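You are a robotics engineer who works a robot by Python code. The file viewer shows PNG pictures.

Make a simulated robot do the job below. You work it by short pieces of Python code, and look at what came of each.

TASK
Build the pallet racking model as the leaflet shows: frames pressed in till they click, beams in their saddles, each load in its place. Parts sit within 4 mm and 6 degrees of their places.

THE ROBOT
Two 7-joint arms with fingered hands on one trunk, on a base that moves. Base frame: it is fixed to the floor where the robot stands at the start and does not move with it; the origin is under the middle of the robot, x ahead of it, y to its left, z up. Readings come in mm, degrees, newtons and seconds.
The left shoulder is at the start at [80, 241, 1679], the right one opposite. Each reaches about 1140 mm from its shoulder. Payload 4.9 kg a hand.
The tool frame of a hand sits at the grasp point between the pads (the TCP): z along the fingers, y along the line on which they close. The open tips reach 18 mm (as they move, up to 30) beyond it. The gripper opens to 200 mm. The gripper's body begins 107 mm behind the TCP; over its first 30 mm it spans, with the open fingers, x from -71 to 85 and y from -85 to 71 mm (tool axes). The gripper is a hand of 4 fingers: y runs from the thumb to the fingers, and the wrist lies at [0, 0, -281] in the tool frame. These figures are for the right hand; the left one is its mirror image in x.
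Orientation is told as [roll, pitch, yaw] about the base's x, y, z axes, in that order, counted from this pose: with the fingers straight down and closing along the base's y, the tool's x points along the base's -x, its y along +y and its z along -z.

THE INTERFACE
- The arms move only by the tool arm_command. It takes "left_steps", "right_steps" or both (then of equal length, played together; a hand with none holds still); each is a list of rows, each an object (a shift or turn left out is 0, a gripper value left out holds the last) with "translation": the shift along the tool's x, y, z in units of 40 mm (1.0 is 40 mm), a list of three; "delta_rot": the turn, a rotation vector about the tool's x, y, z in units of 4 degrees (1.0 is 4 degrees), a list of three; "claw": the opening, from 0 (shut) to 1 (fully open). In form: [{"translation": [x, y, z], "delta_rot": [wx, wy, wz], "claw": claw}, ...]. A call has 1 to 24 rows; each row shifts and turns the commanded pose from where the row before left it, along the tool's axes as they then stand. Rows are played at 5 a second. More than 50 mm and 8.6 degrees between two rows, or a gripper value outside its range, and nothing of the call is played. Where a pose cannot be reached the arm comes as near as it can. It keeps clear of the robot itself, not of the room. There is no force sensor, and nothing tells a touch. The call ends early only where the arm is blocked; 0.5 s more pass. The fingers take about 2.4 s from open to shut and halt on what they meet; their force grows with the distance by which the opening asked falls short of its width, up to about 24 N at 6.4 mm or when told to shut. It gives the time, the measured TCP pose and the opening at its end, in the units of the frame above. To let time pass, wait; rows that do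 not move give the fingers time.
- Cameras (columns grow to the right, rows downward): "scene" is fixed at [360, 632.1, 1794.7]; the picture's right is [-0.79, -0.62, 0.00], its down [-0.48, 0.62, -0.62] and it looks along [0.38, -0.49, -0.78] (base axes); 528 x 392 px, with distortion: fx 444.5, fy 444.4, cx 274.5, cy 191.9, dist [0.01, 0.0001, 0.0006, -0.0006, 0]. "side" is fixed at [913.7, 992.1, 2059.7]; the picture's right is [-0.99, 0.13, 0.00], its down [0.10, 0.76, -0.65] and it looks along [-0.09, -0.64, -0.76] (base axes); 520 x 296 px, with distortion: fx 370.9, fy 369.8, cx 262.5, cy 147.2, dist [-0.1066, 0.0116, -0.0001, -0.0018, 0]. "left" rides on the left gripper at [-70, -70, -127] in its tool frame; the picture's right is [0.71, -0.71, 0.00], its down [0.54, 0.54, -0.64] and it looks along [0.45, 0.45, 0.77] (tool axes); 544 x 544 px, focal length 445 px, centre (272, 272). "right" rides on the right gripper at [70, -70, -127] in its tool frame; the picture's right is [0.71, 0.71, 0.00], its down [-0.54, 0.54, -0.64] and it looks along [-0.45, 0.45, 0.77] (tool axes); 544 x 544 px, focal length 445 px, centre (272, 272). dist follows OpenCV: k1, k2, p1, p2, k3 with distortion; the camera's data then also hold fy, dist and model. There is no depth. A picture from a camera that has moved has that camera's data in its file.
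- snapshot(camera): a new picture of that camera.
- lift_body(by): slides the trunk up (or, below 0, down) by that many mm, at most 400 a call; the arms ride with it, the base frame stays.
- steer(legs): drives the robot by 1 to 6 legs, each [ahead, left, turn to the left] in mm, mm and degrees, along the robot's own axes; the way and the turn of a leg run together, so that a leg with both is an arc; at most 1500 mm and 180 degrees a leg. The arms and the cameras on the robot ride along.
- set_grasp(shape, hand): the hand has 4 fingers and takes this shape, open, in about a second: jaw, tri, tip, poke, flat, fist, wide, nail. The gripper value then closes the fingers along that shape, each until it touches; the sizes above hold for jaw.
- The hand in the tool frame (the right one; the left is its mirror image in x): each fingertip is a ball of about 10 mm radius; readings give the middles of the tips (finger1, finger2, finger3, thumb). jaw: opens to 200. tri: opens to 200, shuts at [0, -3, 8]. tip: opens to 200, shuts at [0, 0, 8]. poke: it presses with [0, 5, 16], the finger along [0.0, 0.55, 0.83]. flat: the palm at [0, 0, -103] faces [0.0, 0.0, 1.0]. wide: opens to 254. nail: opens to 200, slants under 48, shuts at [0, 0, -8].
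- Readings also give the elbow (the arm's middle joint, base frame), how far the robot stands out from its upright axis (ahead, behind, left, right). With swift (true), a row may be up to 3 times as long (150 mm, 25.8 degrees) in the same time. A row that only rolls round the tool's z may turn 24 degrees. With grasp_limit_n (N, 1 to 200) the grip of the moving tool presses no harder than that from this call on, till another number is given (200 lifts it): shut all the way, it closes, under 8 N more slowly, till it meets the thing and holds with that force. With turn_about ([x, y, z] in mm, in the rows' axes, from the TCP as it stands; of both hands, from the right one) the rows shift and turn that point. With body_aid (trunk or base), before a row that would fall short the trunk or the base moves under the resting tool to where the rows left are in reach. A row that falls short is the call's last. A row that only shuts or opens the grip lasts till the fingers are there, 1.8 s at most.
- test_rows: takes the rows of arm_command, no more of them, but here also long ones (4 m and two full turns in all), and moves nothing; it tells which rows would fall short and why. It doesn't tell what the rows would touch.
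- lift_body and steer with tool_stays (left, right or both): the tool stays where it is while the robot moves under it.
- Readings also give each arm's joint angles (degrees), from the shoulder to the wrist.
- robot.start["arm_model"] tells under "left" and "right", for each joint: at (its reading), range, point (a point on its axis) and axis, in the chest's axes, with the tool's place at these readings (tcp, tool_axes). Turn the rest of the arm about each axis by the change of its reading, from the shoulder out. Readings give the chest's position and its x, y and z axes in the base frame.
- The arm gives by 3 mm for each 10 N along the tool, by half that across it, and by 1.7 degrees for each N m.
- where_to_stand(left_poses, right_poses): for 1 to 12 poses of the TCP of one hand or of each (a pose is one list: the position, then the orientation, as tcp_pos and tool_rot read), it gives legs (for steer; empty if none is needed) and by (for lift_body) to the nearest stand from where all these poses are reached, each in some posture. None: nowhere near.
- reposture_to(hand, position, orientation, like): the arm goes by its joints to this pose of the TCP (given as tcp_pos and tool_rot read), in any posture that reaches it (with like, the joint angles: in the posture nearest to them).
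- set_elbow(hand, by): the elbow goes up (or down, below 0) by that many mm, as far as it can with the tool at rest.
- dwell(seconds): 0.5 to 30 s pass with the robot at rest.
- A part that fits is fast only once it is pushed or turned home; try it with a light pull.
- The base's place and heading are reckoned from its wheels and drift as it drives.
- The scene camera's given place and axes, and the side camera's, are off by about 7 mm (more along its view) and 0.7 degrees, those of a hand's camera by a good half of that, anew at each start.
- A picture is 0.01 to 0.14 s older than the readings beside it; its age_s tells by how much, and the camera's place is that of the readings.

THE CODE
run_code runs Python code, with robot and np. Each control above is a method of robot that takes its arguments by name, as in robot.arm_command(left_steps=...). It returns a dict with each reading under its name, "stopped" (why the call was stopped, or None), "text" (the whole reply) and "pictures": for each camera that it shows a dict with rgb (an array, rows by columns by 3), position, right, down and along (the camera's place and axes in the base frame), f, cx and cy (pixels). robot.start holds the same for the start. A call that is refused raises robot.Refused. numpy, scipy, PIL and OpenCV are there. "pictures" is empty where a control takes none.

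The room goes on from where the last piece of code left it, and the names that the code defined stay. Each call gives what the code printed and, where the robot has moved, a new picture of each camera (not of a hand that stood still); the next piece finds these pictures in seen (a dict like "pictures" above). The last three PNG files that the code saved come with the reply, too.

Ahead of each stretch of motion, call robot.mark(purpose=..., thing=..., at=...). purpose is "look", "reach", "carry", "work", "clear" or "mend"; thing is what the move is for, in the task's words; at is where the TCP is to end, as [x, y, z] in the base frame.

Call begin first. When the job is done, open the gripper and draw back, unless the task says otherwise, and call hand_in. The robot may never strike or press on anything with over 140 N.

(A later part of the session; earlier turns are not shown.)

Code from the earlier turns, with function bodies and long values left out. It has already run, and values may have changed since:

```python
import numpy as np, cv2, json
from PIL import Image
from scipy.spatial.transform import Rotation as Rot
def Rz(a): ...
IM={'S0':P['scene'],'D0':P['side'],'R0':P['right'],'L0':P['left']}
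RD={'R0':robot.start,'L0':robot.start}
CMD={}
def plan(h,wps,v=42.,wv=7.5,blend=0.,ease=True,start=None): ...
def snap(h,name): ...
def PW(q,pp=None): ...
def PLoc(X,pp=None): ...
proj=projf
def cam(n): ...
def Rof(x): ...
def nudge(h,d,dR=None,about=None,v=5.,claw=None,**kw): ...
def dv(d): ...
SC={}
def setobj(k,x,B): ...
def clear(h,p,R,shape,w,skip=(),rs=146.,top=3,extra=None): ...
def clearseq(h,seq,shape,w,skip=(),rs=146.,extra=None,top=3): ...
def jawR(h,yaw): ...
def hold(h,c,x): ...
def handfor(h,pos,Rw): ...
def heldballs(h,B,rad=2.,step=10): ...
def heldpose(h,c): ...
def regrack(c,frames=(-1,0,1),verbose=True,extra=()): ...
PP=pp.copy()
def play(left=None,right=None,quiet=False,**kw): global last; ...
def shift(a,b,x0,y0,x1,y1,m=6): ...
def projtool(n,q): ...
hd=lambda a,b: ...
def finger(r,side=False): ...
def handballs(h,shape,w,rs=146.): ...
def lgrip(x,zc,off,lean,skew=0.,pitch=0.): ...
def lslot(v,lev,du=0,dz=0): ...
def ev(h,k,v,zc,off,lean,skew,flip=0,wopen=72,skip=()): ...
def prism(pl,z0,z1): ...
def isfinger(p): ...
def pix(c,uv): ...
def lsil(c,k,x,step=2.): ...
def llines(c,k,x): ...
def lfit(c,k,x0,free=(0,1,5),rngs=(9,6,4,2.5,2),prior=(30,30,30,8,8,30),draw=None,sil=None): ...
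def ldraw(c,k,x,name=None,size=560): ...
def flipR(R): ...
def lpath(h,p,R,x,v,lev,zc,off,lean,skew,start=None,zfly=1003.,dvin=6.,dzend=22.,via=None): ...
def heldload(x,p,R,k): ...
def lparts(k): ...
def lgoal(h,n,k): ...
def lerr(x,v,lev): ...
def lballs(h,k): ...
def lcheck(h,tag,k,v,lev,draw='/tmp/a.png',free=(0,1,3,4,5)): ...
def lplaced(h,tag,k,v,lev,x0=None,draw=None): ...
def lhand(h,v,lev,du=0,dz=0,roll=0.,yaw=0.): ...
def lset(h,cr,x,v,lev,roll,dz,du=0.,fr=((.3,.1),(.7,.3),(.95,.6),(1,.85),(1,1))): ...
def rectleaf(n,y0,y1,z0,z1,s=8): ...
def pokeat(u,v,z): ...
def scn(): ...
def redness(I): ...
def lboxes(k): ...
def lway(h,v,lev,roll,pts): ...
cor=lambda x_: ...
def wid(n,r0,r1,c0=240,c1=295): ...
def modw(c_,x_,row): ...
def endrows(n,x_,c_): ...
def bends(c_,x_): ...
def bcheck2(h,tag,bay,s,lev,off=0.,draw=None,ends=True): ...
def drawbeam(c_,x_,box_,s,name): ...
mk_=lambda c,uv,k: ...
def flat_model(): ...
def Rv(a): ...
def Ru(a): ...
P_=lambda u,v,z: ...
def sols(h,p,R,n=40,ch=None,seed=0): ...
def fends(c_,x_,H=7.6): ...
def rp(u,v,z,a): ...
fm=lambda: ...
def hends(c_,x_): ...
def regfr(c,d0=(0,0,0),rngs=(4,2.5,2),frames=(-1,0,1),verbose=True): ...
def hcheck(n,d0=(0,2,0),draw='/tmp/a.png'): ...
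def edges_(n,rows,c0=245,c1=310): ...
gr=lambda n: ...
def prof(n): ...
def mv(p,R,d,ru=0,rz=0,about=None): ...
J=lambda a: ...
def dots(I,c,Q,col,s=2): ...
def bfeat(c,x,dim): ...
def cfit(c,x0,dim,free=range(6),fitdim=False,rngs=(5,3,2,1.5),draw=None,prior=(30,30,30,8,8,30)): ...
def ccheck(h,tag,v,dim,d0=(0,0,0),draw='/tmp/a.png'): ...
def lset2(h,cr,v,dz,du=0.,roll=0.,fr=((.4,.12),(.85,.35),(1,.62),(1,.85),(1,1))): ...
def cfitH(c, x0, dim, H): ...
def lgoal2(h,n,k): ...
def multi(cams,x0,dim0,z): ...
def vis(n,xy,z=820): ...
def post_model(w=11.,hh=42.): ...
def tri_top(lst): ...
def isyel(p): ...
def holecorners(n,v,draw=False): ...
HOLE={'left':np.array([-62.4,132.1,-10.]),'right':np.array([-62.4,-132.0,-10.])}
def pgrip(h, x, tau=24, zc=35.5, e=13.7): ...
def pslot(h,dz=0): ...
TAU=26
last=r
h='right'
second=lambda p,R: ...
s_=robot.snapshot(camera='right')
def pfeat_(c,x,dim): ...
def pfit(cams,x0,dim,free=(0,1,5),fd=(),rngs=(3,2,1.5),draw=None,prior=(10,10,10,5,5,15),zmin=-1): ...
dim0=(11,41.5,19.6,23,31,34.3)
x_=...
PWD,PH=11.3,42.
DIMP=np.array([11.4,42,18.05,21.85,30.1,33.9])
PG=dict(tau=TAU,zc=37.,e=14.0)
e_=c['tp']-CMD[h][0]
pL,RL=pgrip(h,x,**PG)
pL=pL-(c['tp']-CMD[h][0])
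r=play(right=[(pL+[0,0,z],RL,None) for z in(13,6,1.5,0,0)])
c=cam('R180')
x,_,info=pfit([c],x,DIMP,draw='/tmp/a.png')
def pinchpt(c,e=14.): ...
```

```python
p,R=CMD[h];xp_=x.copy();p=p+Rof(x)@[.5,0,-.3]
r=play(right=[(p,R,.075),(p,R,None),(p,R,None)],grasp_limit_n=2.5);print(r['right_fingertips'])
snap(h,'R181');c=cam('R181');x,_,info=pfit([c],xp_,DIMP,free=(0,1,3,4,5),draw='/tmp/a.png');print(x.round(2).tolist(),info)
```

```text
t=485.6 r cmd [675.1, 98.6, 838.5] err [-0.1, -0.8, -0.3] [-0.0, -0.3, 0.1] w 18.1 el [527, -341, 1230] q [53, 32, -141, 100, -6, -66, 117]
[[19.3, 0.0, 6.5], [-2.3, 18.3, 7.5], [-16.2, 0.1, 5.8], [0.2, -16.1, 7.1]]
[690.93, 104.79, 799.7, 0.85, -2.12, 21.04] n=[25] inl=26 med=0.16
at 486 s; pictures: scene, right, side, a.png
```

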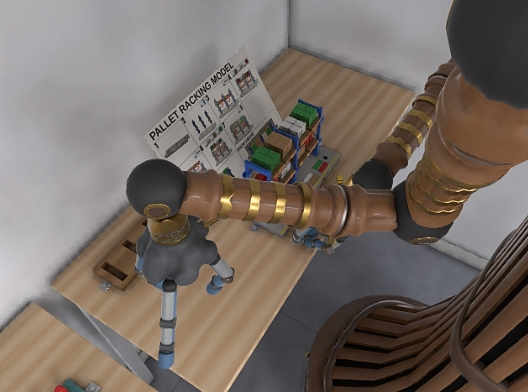

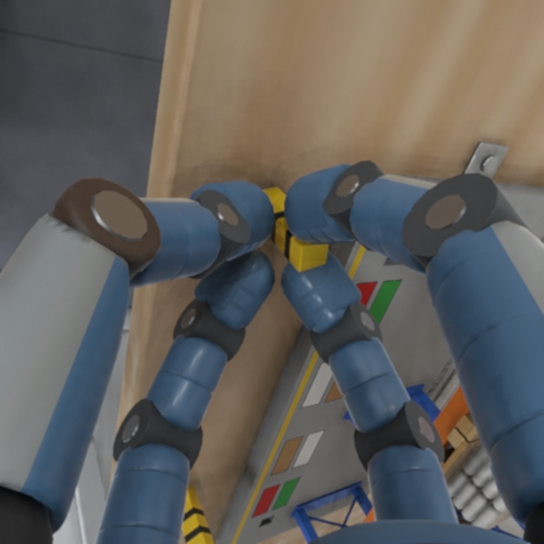

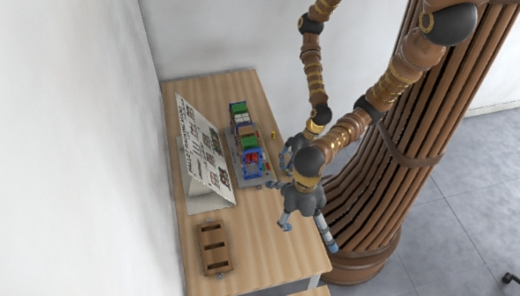

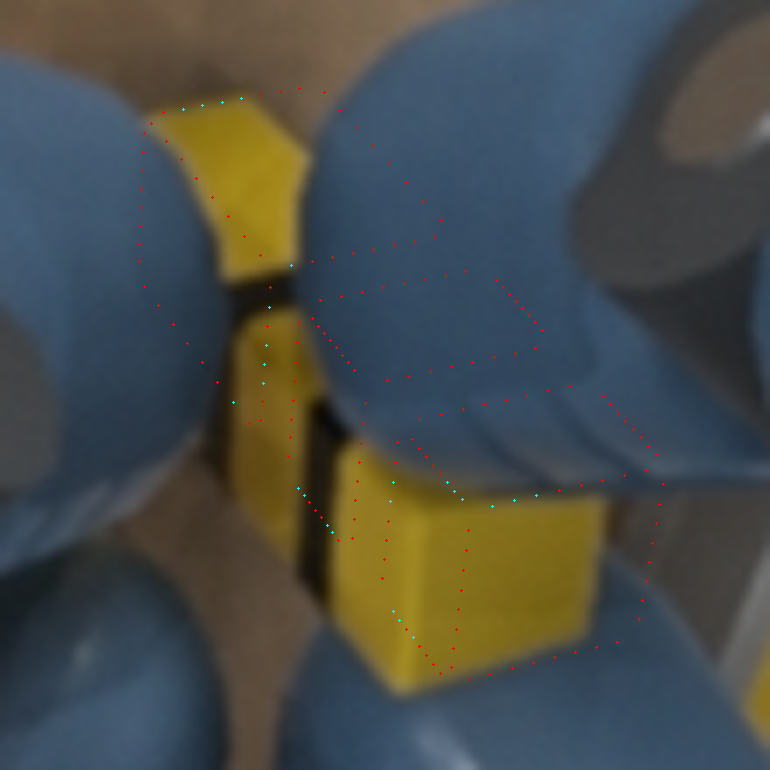

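```python
def pfitm(c,x0,free=(0,1,3,4,5),starts=None,draw=None,zmin=-1):
    best=None
    for d in starts or [(a,b,0) for a in(-1.5,0,1.5) for b in(-1,0,1)]:
        x1=x0.copy();x1[:3]+=Rof(x0)@np.array(d,float)
        try: x,_,info=pfit([c],x1,DIMP,free=free,zmin=zmin)
        except Exception as e: continue
        s=int(info.split('inl=')[1].split()[0])-float(info.split('med=')[1])*10
        if best is None or s>best[0]: best=(s,x,info)
    x,_,info=pfit([c],best[1],DIMP,free=free,rngs=(1.5,),draw=draw,zmin=zmin);return x,info
x0=xp_.copy();x0[:3]+=Rof(xp_)@[-3,0,0]
x,info=pfitm(c,x0,draw='/tmp/a.png');print(x.round(2).tolist(),info,(Rof(xp_).T@(x[:3]-xp_[:3])).round(1))
for t in np.array(last['right_fingertips']): print((Rof(x).T@(c['tp']+c['tR']@t-x[:3])).round(1))
```

```text
[686.62, 103.17, 799.7, 0.5, -0.14, 20.03] n=[63] inl=61 med=0.22 [-3.5  0.9  0. ]
[ 1.1 12.9 38.7]
[  1.3 -15.4  37. ]
[-20.  -13.9  28.6]
[-20.8   9.1  27.2]
at 486 s; pictures: a.png
```

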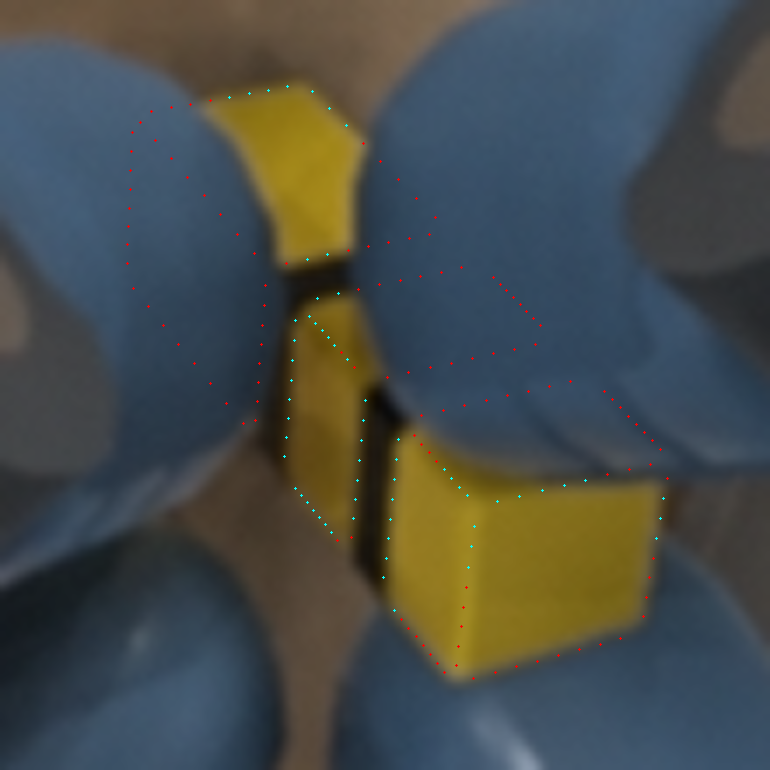

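```python
hold(h,c,x);p,R=CMD[h];SC.pop('postL')
robot.mark(purpose='carry',thing='post',at=handfor(h,pslot('left')[:3],Rz(PP[3]))[0].tolist())
r=play(right=[(p+[0,0,z],R,None) for z in(3,9,18,27)]);print(r['right_fingertips'])
snap(h,'R182');c=cam('R182');xa=heldpose(h,c);x,info=pfitm(c,xa,draw='/tmp/a.png');print(xa.round(2).tolist(),x.round(2).tolist(),info)
print([shift(gr('R181'),gr('R182'),*bx) for bx in((268,185,288,222),(288,238,330,272))])
```

```text
t=486.8 r cmd [675.1, 98.6, 865.5] err [0.0, -2.4, -0.4] [-0.0, -0.2, 0.2] w 18.1 el [532, -347, 1236] q [53, 33, -141, 105, -5, -69, 116]
[[19.3, 0.0, 6.5], [-2.3, 18.3, 7.5], [-15.3, -0.4, 6.5], [0.2, -16.1, 7.1]]
[686.24, 102.62, 826.44, 0.58, -0.12, 20.0] [685.97, 102.57, 826.43, 0.44, 0.11, 20.95] n=[61] inl=57 med=0.22
[(-0.12, -0.62, 0.917), (-0.16, -0.2, 0.982)]
at 487 s; pictures: scene, right, side, a.png
```

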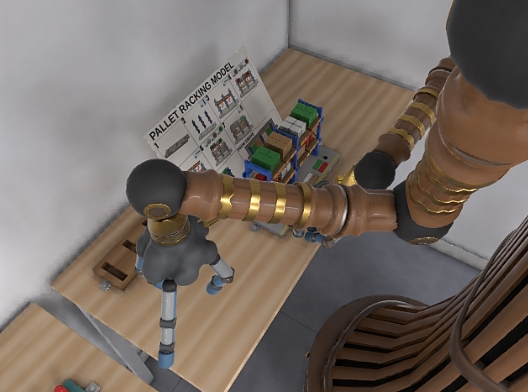

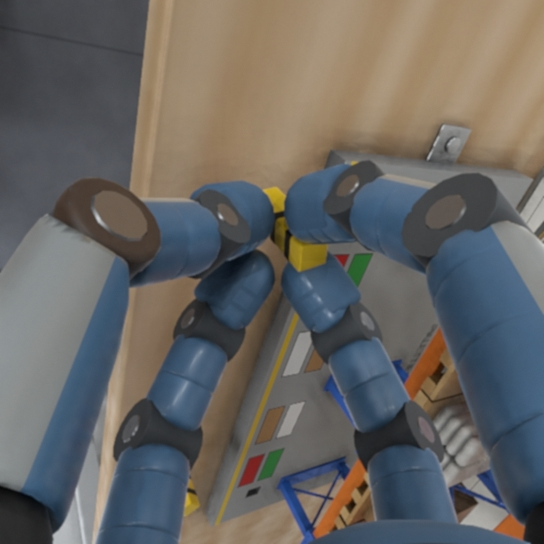

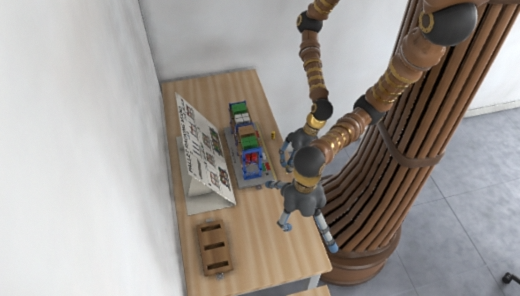

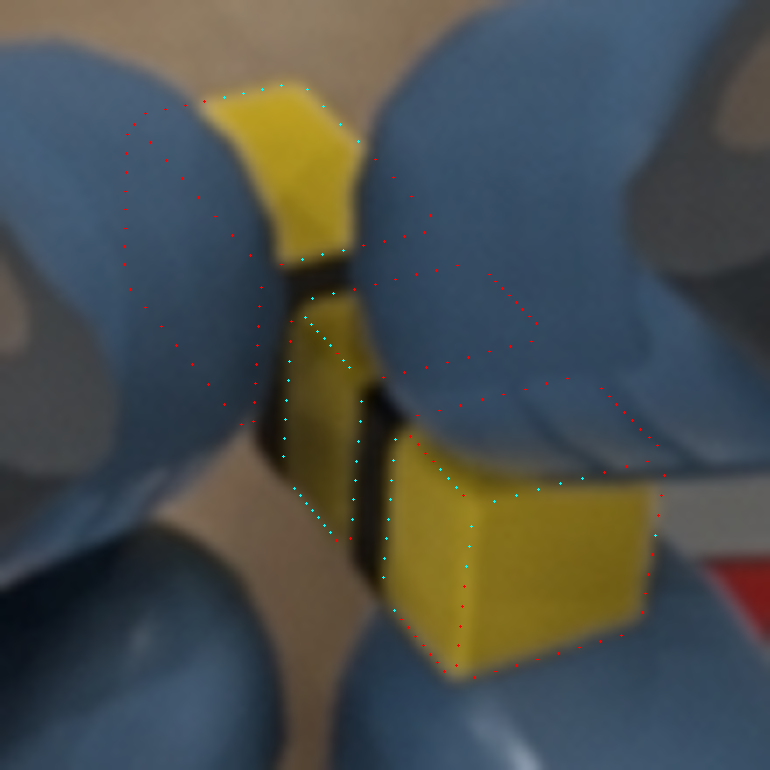

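```python
x[5]=20.5;hold(h,c,x)
def phand(side,dz,du=0,dv_=0): s=pslot(side,dz);return handfor('right',s[:3]+dv([du,dv_,0]),Rz(PP[3]))
g,Rg=phand('left',14);e_=c['tp']-CMD[h][0];g=g-e_*[.5,.5,1]
print([clear(h,*phand('left',dz),'jaw',w_,top=2) for dz,w_ in((14,18),(2,18),(2,30),(20,30))])
sq=plan(h,[(g+dv([-14,0,6]),Rg),(g+dv([-3,0,2]),Rg),(g,Rg)],v=[18,8,3],wv=4,blend=.5);print(len(sq),clearseq(h,sq,'jaw',18,extra=heldballs(h,post_model(PWD,PH)),top=3))
r=play(right=sq);print(r['right_fingertips'])
def pcheck(tag,side,draw='/tmp/a.png',zmin=-1,new=True):
    n='R'+tag
    if new: snap('right',n)
    c=cam(n);cr=regrack(c);xa=heldpose('right',cr);x,info=pfitm(cr,xa,starts=[(0,0,0),(.7,0,0),(-.7,0,0)],zmin=zmin);s=pslot(side)
    er=lambda x:np.r_[(x[:3]-s[:3])@Rz(PP[3]),x[3],x[4],x[5]-PP[3]].round(2).tolist()
    print(n,'fit',er(x),info,'| by hold',er(xa),'| raw',er(heldpose('right',c))[:3])
    x0,y0,sc=235,160,9;I=cv2.resize(c['rgb'][y0:y0+120,x0:x0+105],None,fx=sc,fy=sc,interpolation=cv2.INTER_CUBIC).copy();hc=HOLE[side]*[1,1,0]
    for p_ in proj(cr,x[:3]+pfeat_(cr,x,DIMP)[0]@Rof(x).T): cv2.circle(I,tuple(np.round((p_-[x0,y0]+.5)*sc-.5).astype(int)),1,(0,255,255),-1)
    for p_ in proj(cr,PW([hc+q for t in np.linspace(-6.33,6.33,14) for q in([t,6.33,0],[t,-6.33,0],[6.33,t,0],[-6.33,t,0])])): cv2.circle(I,tuple(np.round((p_-[x0,y0]+.5)*sc-.5).astype(int)),1,(255,0,255),-1)
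    Image.fromarray(I).save(draw);return x,cr
x,cr=pcheck('183','left')
```

```text
[[(4.2, 'rL0', 'f[0, 1]1'), (8.4, 'beamLF0', 'f[0, 1]1')], [(4.0, 'rL0', 'f[0, 1]1'), (7.5, 'plate', 'f[0, -1]2')], [(0.3, 'rL0', 'f[0, 1]1'), (4.2, 'beamLF0', 'f[0, 1]1')], [(-0.0, 'rL0', 'f[0, 1]1'), (6.5, 'beamLF0', 'f[0, 1]2')]]
8 [(3.8, 'rL0', 'f[0, 1]1', 7), (4.5, 'plate', 'held', 7), (8.1, 'beamLF0', 'f[0, 1]1', 7)]
 t=488.6 r cmd [753.4, 89.0, 857.1] err [-0.7, -0.1, -1.1] [-0.2, -0.0, 0.3] w 18.1 el [513, -309, 1218] q [53, 27, -129, 97, -5, -71, 117]
[[19.3, 0.0, 6.5], [-2.3, 18.3, 7.5], [-15.3, -0.4, 6.5], [0.2, -16.1, 7.1]]
  rack [227, 67, 137, 72] [-0.95, -1.2, -0.17, 0.01, -0.22, -0.01] [0.14, 0.59, 0.45, 0.32]
R183 fit [-2.1, -0.53, 13.68, -0.15, 1.65, -0.83] n=[56] inl=56 med=0.26 | by hold [-1.07, -0.49, 13.68, -0.22, -0.26, 0.3] | raw [-0.54, 0.64, 13.54]
at 489 s; pictures: scene, right, side, a.png
```

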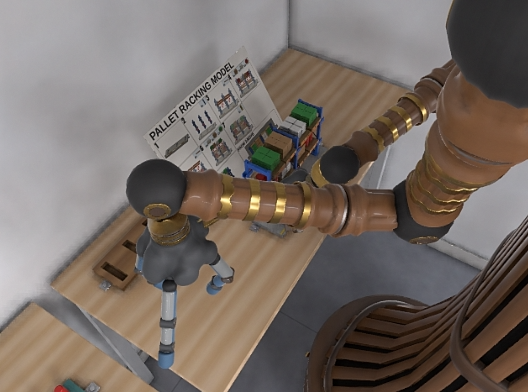

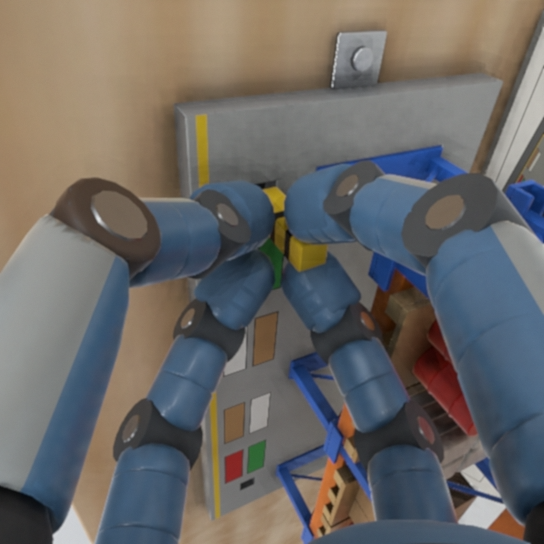

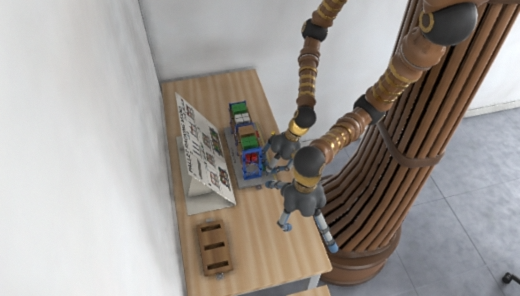

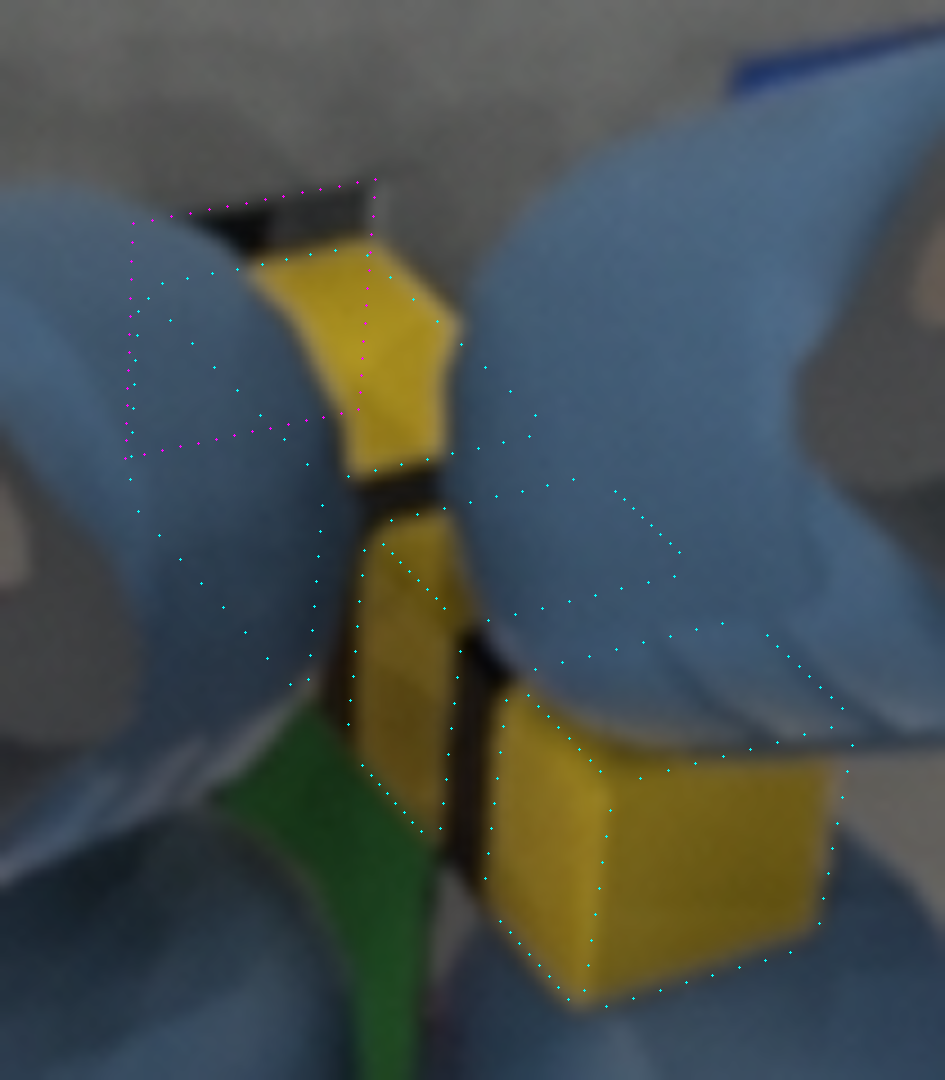

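```python
def ymask(n):
    g=IM[n]['rgb'].astype(np.float32);return cv2.GaussianBlur(np.clip((g[...,1]-g[...,2])/(g.sum(2)+15),0,.3).astype(np.float32),(0,0),.7)
def pshift(a,b): return [shift(ymask(a),ymask(b),*bx,m=5) for bx in((268,183,288,200),(272,205,286,222),(296,240,330,272))]
print(pshift('R182','R183'))
def pcheck2(tag,side,ref,draw='/tmp/a.png',new=True):
    n='R'+tag
    if new: snap('right',n)
    c=cam(n);cr=regrack(c);x=heldpose('right',cr);s=pslot(side)
    er=lambda x:np.r_[(x[:3]-s[:3])@Rz(PP[3]),x[3],x[4],x[5]-PP[3]].round(2).tolist()
    print(n,'by hold',er(x),'| raw',er(heldpose('right',c))[:3],'| slip',pshift(ref,n),'| clear',clear('right',cr['tp'],cr['tR'],'jaw',18,top=2))
    x0,y0,sc=235,160,9;I=cv2.resize(c['rgb'][y0:y0+120,x0:x0+105],None,fx=sc,fy=sc,interpolation=cv2.INTER_CUBIC).copy();hc=HOLE[side]*[1,1,0]
    for p_ in proj(cr,x[:3]+pfeat_(cr,x,DIMP)[0]@Rof(x).T): cv2.circle(I,tuple(np.round((p_-[x0,y0]+.5)*sc-.5).astype(int)),1,(0,255,255),-1)
    for p_ in proj(cr,PW([hc+q for t in np.linspace(-6.33,6.33,14) for q in([t,6.33,0],[t,-6.33,0],[6.33,t,0],[-6.33,t,0])])): cv2.circle(I,tuple(np.round((p_-[x0,y0]+.5)*sc-.5).astype(int)),1,(255,0,255),-1)
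    Image.fromarray(I).save(draw);return x,cr
r=nudge(h,[1.05,.5,-2.2],v=1.5)
x,cr=pcheck2('184','left','R182')
```

```text
[(-0.04, -0.27, 0.991), (-0.09, -0.02, 0.998), (-0.1, 0.13, 0.998)]
 t=489.2 r cmd [754.4, 89.6, 854.9] err [-0.9, -0.8, -1.2] [0.0, -0.1, 0.4] w 18.1 el [514, -313, 1218] q [52, 27, -129, 97, -5, -70, 117]
  rack [206, 65, 144, 74] [-1.51, -0.39, -0.49, -0.09, -0.25, 0.03] [0.15, 0.71, 0.44, 0.35]
R184 by hold [0.0, 0.54, 11.76, -0.17, -0.28, 0.34] | raw [0.89, 1.02, 11.74] | slip [(-0.06, -0.49, 0.985), (-0.11, 0.04, 0.998), (-0.07, 0.12, 0.998)] | clear [(4.3, 'rL0', 'f[0, 1]1'), (8.4, 'beamLF0', 'f[0, 1]1')]
at 489 s; pictures: scene, side, a.png
```

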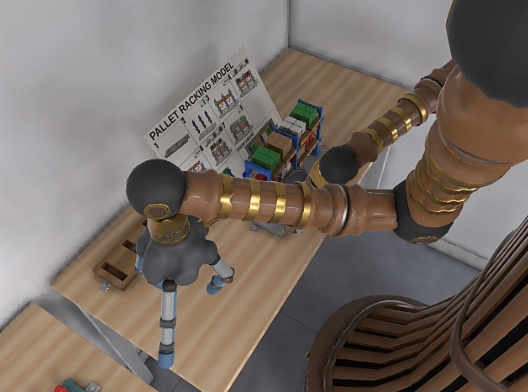

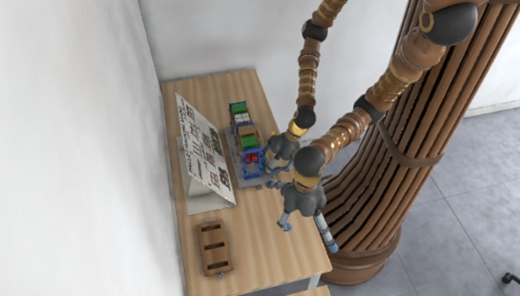

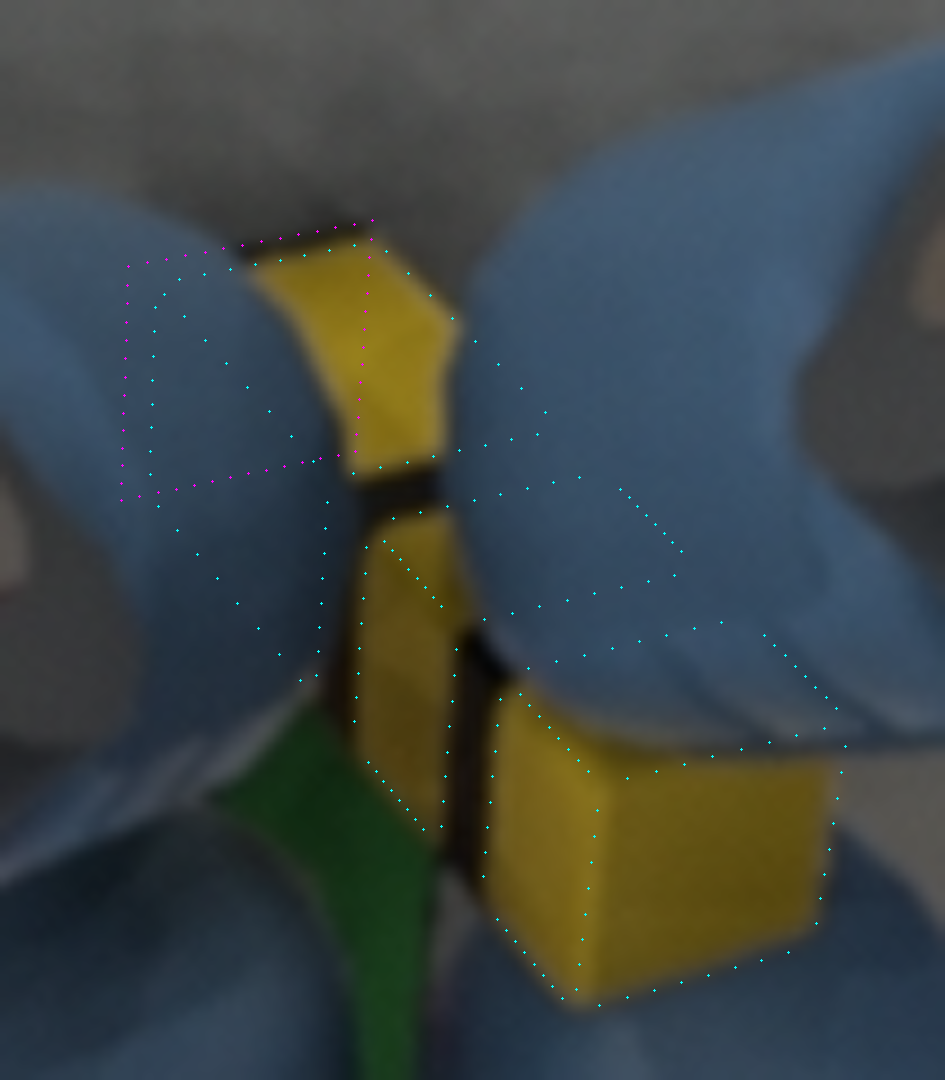

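```python
p,R=CMD[h]
r=play(right=[(p+dv(d),R,None) for d in([0,-.65,-.2],[0,-.65,-1.2],[0,-.65,-2.7],[0,-.65,-4.2])]);print(r['right_fingertips'])
x,cr=pcheck2('185','left','R184')
```

```text
t=490.2 r cmd [754.5, 89.0, 850.7] err [-1.0, 0.0, -0.8] [-0.3, -0.2, 0.3] w 18.1 el [516, -312, 1217] q [53, 27, -129, 96, -5, -70, 117]
[[19.3, 0.0, 6.5], [-2.3, 18.3, 7.5], [-15.3, -0.4, 6.5], [0.2, -16.1, 7.1]]
  rack [207, 72, 133, 55] [-1.4, -1.19, -0.21, 0.09, -0.19, -0.02] [0.13, 0.58, 0.5, 0.39]
R185 by hold [0.18, -0.49, 7.82, -0.21, -0.32, 0.27] | raw [1.23, 0.39, 7.87] | slip [(0.6, 0.89, 0.983), (0.02, -0.12, 0.998), (0.09, -0.01, 1.0)] | clear [(4.5, 'rL0', 'f[0, 1]1'), (8.3, 'beamLF0', 'f[0, 1]1')]
at 490 s; pictures: scene, right, side, a.png
```

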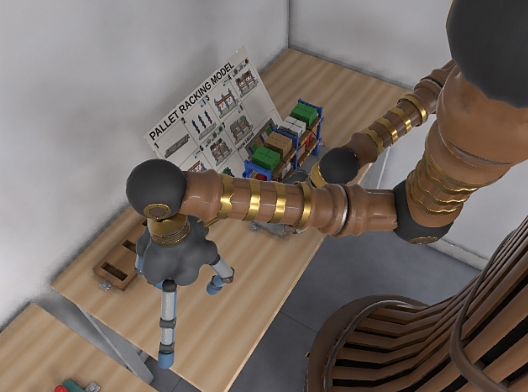

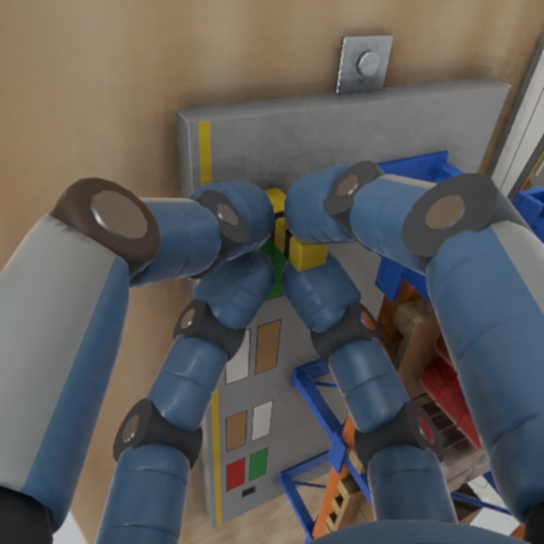

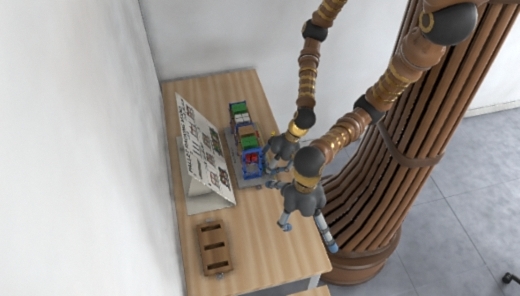

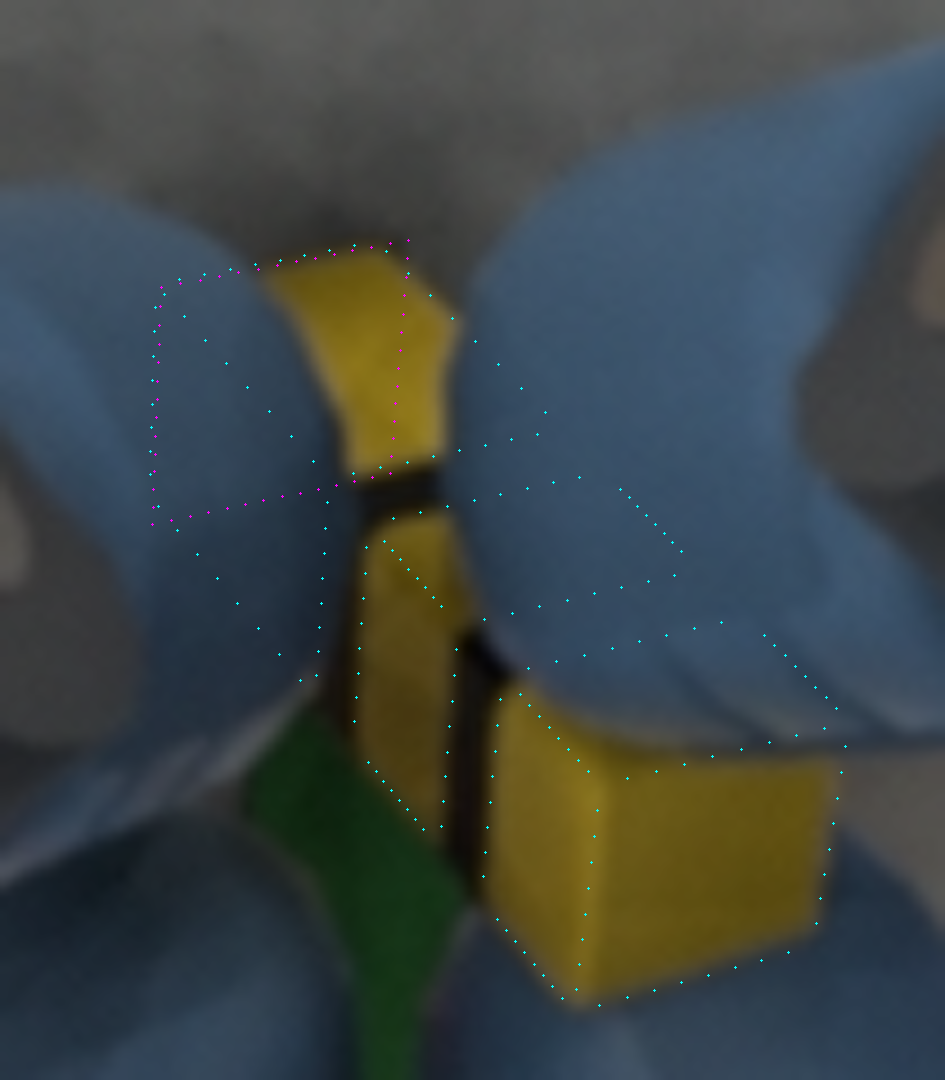

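```python
p,R=CMD[h]
r=play(right=[(p+dv(d),R,None) for d in([0,.2,-2],[-.1,.3,-4.5],[-.1,.3,-6.6],[-.1,.3,-8.2])]);print(r['right_fingertips'])
x,cr=pcheck2('186','left','R185')
for du,w_ in((0,18),(-2,26),(-3.5,32)): print(clear(h,cr['tp']+dv([du,0,0]),cr['tR'],'jaw',w_,top=3))
```

```text
t=491.3 r cmd [754.4, 89.3, 842.5] err [-0.3, 0.0, -1.2] [-0.3, -0.2, 0.3] w 18.1 el [514, -310, 1216] q [52, 26, -129, 95, -5, -69, 117]
[[19.3, 0.0, 6.5], [-2.3, 18.3, 7.5], [-15.3, -0.4, 6.5], [0.2, -16.1, 7.1]]
  rack [212, 63, 120, 56] [-1.34, -1.05, 0.07, 0.14, -0.14, 0.09] [0.17, 0.65, 0.5, 0.23]
R186 by hold [0.29, -0.21, -0.33, -0.14, -0.35, 0.37] | raw [1.19, 0.23, -0.39] | slip [(np.int64(2), np.int64(5), None), (-0.02, 0.13, 0.994), (0.16, 0.16, 0.998)] | clear [(3.9, 'rL0', 'f[0, 1]1'), (5.0, 'plate', 'f[0, -1]2')]
[(3.9, 'rL0', 'f[0, 1]1'), (5.0, 'plate', 'f[0, -1]2'), (8.2, 'beamLF0', 'f[0, 1]1')]
[(3.4, 'rL0', 'f[0, 1]1'), (3.7, 'plate', 'f[0, -1]2'), (7.5, 'beamLF0', 'f[0, 1]1')]
[(2.7, 'plate', 'f[0, -1]2'), (2.9, 'rL0', 'f[0, 1]1'), (6.9, 'beamLF0', 'f[0, 1]1')]
at 491 s; pictures: scene, right, side, a.png
```

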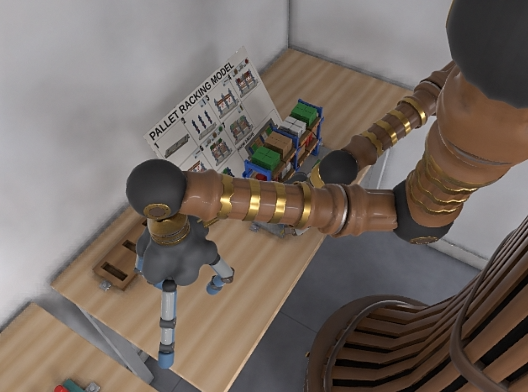

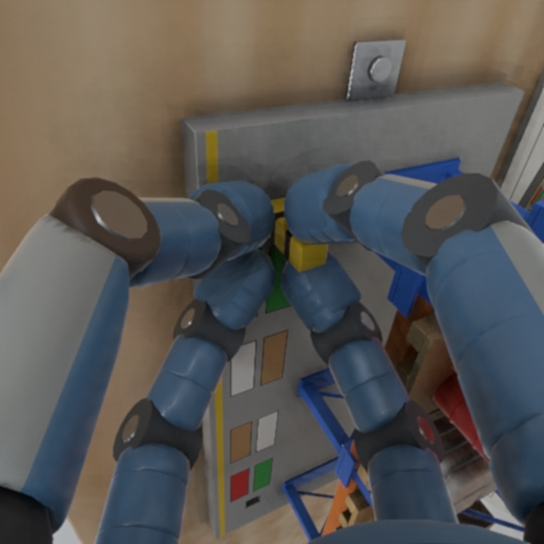

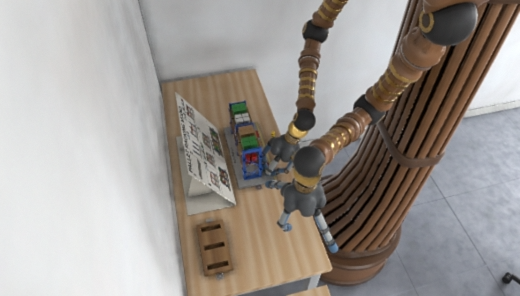

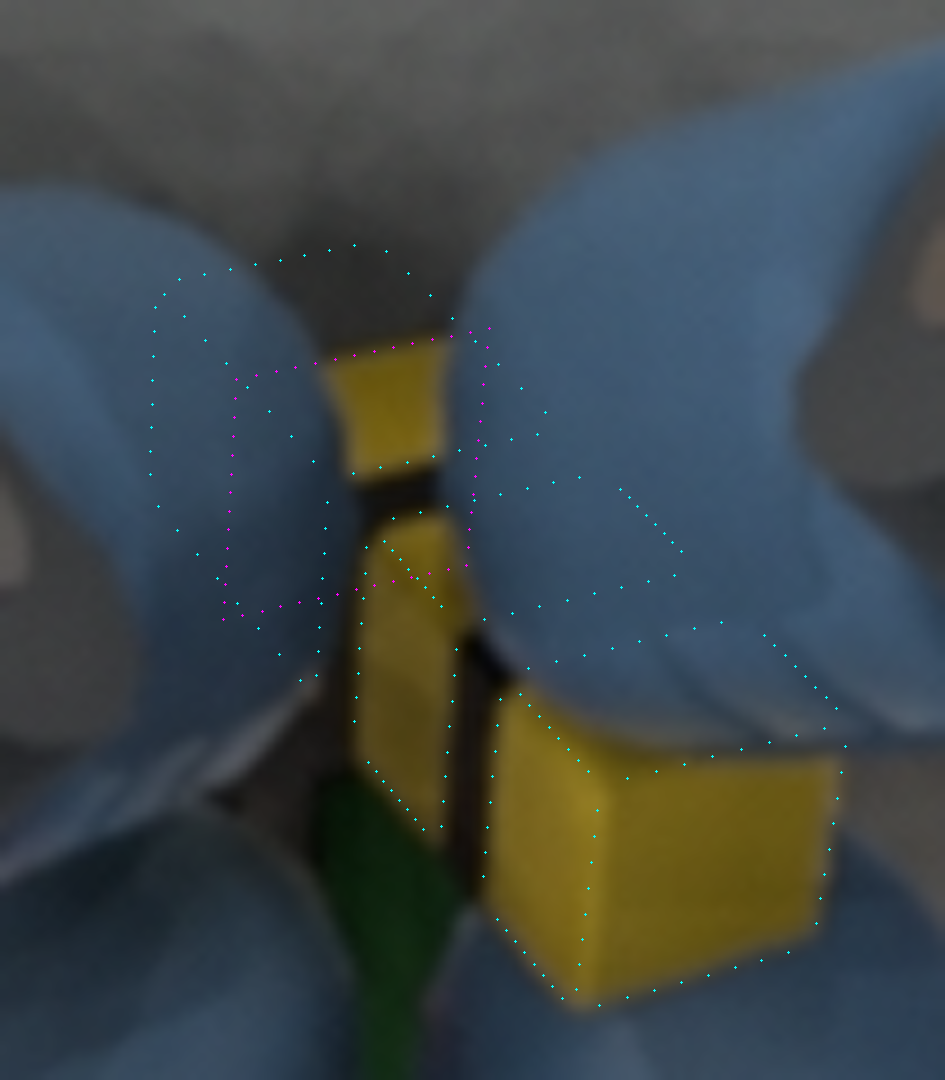

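```python
a=cv2.resize(IM['L172']['rgb'][230:380,20:200][::-1,::-1],None,fx=5,fy=5,interpolation=cv2.INTER_CUBIC)
b=cv2.resize(IM['R176']['rgb'][340:490,380:544][::-1,::-1],None,fx=5,fy=5,interpolation=cv2.INTER_CUBIC)
Image.fromarray(np.hstack([a,b])).save('/tmp/a.png')
```

```text
at 491 s; pictures: a.png
```

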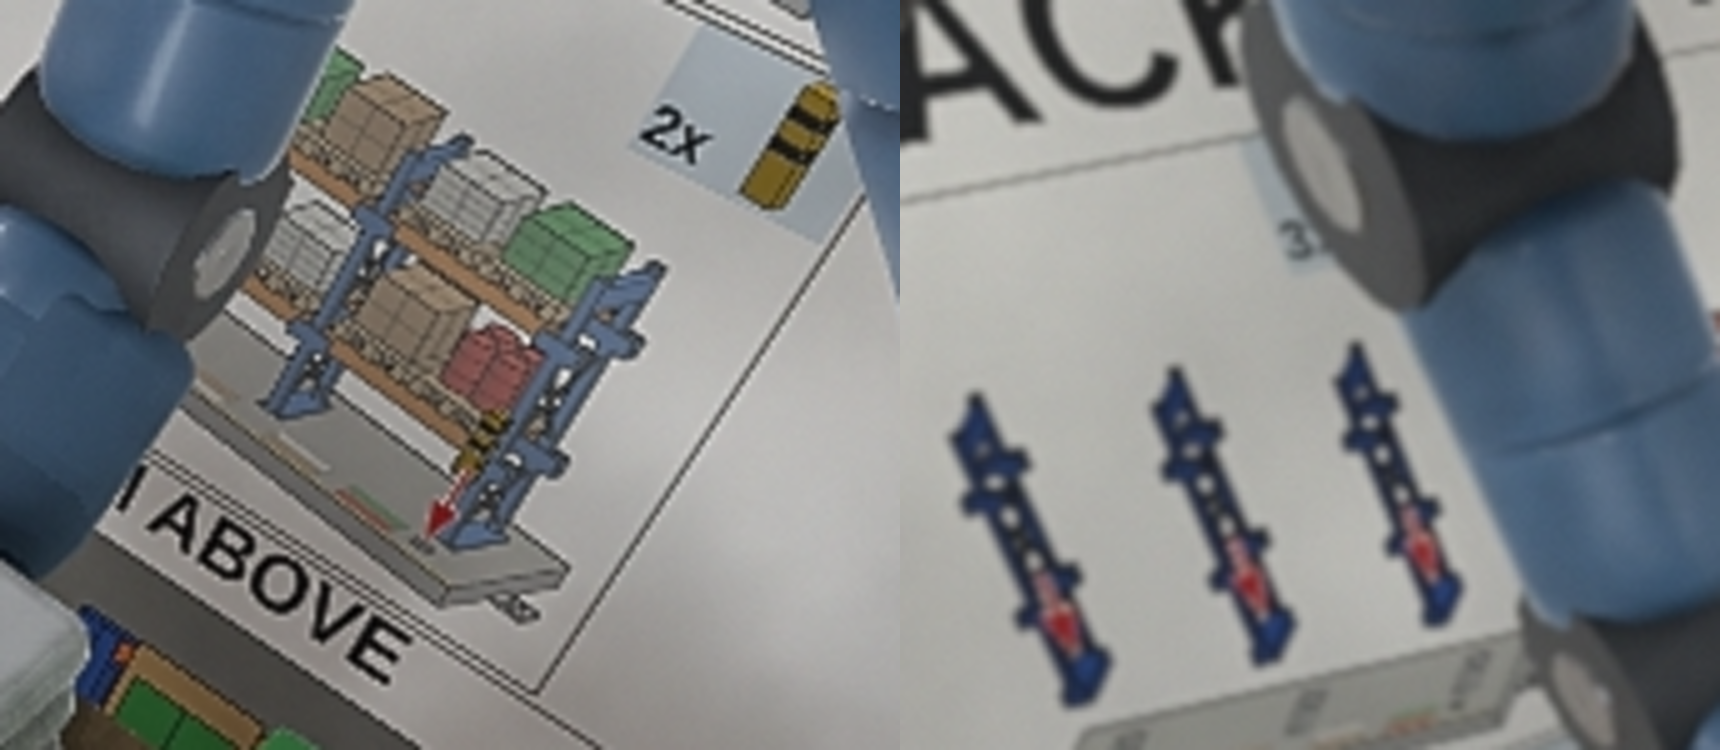

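```python
ims=[]
for n in('L34','L28','R14','R19','R1','L35'):
    if n in IM: 
        I=cv2.resize(IM[n]['rgb'],None,fx=1.1,fy=1.1,interpolation=cv2.INTER_CUBIC).copy();cv2.putText(I,n,(10,30),0,.8,(0,255,255),2);ims.append(I)
Image.fromarray(np.vstack([np.hstack(ims[:3]),np.hstack(ims[3:6])])).save('/tmp/a.png')
for n in('R20','R21','R22','R23','R24','L28','L29','L30','L31','L35','L36','L37','L38'):
    hh='left' if n[0]=='L' else 'right';print(n,RD[n][hh+'_tcp_pos'][2],RD[n]['cmd'][0][2].round(1) if 'cmd' in RD[n] else None,RD[n][hh+'_grip_width'])
```

```text
R20 988.3 986.5 68.7
R21 985.2 980.5 68.6
R22 984.2 974.5 70.2
R23 989.4 989.9 66.7
R24 991.7 992.9 67.4
L28 1002.4 1003.2 70.2
L29 987.7 987.2 70.2
L30 980.2 972.8 69.7
L31 986.6 989.2 69.9
L35 991.7 988.1 69.6
L36 986.3 987.1 69.6
L37 979.5 972.1 70.8
L38 988.0 988.5 69.3
at 491 s; pictures: a.png
```

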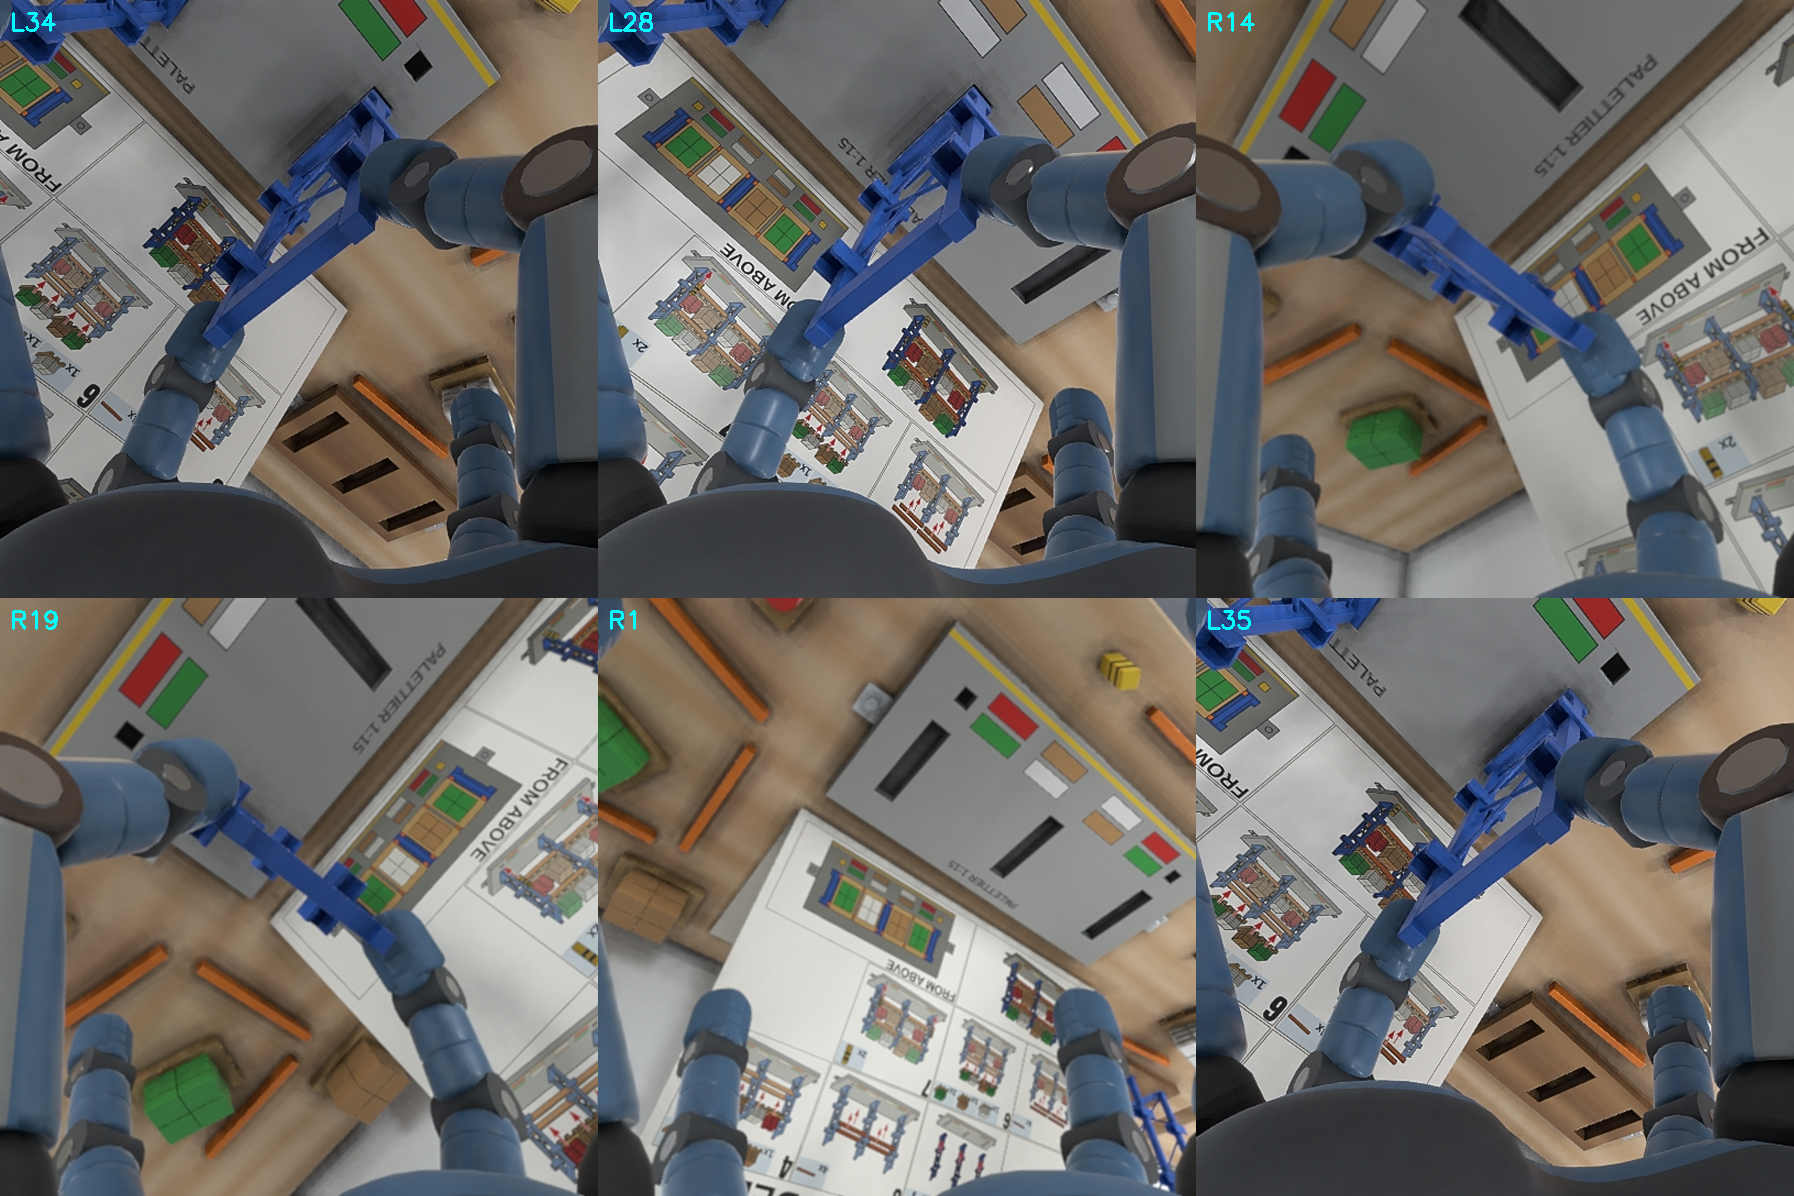

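```python
setobj('postL',pslot('left',-.3),post_model(PWD,PH))
def ppress(side,tau,s,dz=0.):
    x=pslot(side,-.3);R=Rof(x)@Rot.from_euler('y',-tau,degrees=True).as_matrix();Rt=R@jawR('right',-90)
    front=x[:3]+Rof(x)@[s,0,PH+9.9+dz]      # middle of the two near fingertips
    return front+7.07*R[:,0]-8*Rt[:,2],Rt
for tau in(26,30,34,38):
    for s in(-4,-2.5,-1):
        print(tau,s,clear(h,*ppress('left',tau,s),'jaw',0,top=3))
print(PLoc(CMD[h][0]).round(1),PLoc(ppress('left',34,-2.5)[0]).round(1))
```

```text
26 -4 [(-0.3, 'rL0', 'f[0, 1]1'), (0.1, 'postL', 'f[-1, 0]2'), (2.9, 'frame1', 'f[0, 1]2')]
26 -2.5 [(-1.8, 'rL0', 'f[0, 1]1'), (0.1, 'postL', 'f[-1, 0]2'), (1.4, 'frame1', 'f[0, 1]2')]
26 -1 [(-3.3, 'rL0', 'f[0, 1]1'), (-0.0, 'frame1', 'f[0, 1]2'), (0.1, 'postL', 'f[-1, 0]2')]
30 -4 [(0.1, 'postL', 'f[-1, 0]2'), (1.8, 'rL0', 'f[0, 1]1'), (4.4, 'frame1', 'f[0, 1]2')]
30 -2.5 [(0.1, 'postL', 'f[-1, 0]2'), (0.3, 'rL0', 'f[0, 1]1'), (2.9, 'frame1', 'f[0, 1]2')]
30 -1 [(-1.2, 'rL0', 'f[0, 1]1'), (0.1, 'postL', 'f[-1, 0]2'), (1.4, 'frame1', 'f[0, 1]2')]
34 -4 [(0.1, 'postL', 'f[-1, 0]2'), (4.1, 'rL0', 'f[0, 1]1'), (5.6, 'frame1', 'f[0, 1]2')]
34 -2.5 [(0.1, 'postL', 'f[-1, 0]2'), (2.6, 'rL0', 'f[0, 1]1'), (4.1, 'frame1', 'f[0, 1]2')]
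34 -1 [(0.1, 'postL', 'f[-1, 0]2'), (1.1, 'rL0', 'f[0, 1]1'), (2.6, 'frame1', 'f[0, 1]2')]
38 -4 [(0.1, 'postL', 'f[-1, 0]2'), (6.3, 'frame1', 'f[0, 1]2'), (6.4, 'rL0', 'f[0, 1]1')]
38 -2.5 [(0.1, 'postL', 'f[-1, 0]2'), (4.8, 'frame1', 'f[0, 1]2'), (5.0, 'rL0', 'f[0, 1]1')]
38 -1 [(0.1, 'postL', 'f[-1, 0]2'), (3.3, 'frame1', 'f[0, 1]2'), (3.5, 'rL0', 'f[0, 1]1')]
[-74.  131.7  28.5] [-63.5 132.1  52.2]
at 491 s; pictures: none, as the robot has not moved
```

```python
import inspect
snap('right','R187');snap('scene','S187');snap('side','D187')
Image.fromarray(cv2.resize(IM['R187']['rgb'],None,fx=1.6,fy=1.6,interpolation=cv2.INTER_CUBIC)).save('/tmp/a.png')
Image.fromarray(cv2.resize(IM['S187']['rgb'],None,fx=2,fy=2,interpolation=cv2.INTER_CUBIC)).save('/tmp/b.png')
Image.fromarray(cv2.resize(IM['D187']['rgb'],None,fx=2,fy=2,interpolation=cv2.INTER_CUBIC)).save('/tmp/c.png')
print({k:v for k,v in RD['R187'].items() if k not in('pictures','text')})
```

```text
{'stopped': None, 'time': 491.3, 'left_tcp_pos': [717.5, 434.5, 1041.9], 'left_tool_rot': [0.6, 0.1, -58.0], 'left_grip_width': 67.0, 'left_shape': 'tip', 'left_fingertips': [[-146.0, 0.0, -12.6], [0.5, 43.0, 7.4], [145.3, 0.0, -12.5], [0.7, -43.4, 8.4]], 'left_joint angles': [96.1, -21.7, -58.4, 124.8, -19.7, -111.2, -15.0], 'left_elbow': [431.1, 148.0, 1206.7], 'right_tcp_pos': [754.1, 89.3, 841.3], 'right_tool_rot': [19.9, 17.7, -121.4], 'right_grip_width': 18.1, 'right_shape': 'jaw', 'right_fingertips': [[19.3, 0.0, 6.5], [-2.3, 18.3, 7.5], [-15.3, -0.4, 6.5], [0.2, -16.1, 7.1]], 'right_joint angles': [52.3, 26.4, -129.0, 94.7, -5.2, -68.9, 117.2], 'right_elbow': [514.3, -310.0, 1216.1], "right joints allow a turn about the tool's z of": [70.0, -350.0], 'trunk travel left (down, up)': [-646.0, 194.0], 'robot x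, y, heading': [303.0, 53.2, -0.2], 'stands out': [509.0, 300.0, 524.0, 436.0], 'chest position': [304.5, 49.9, 1629.3], 'chest axes': [[1.0, -0.0023, -0.0025], [0.0023, 1.0, -0.0001], [0.0025, 0.0001, 1.0]], 'cmd': [array([754.36658067,  89.26124708, 842.45244079]), array([[ 0.50126833,  0.74699679,  0.43672171],
       [ 0.80910587, -0.58354547,  0.06944341],
       [ 0.30672098,  0.31854432, -0.89691235]])]}
at 491 s; pictures: a.png, b.png, c.png
```

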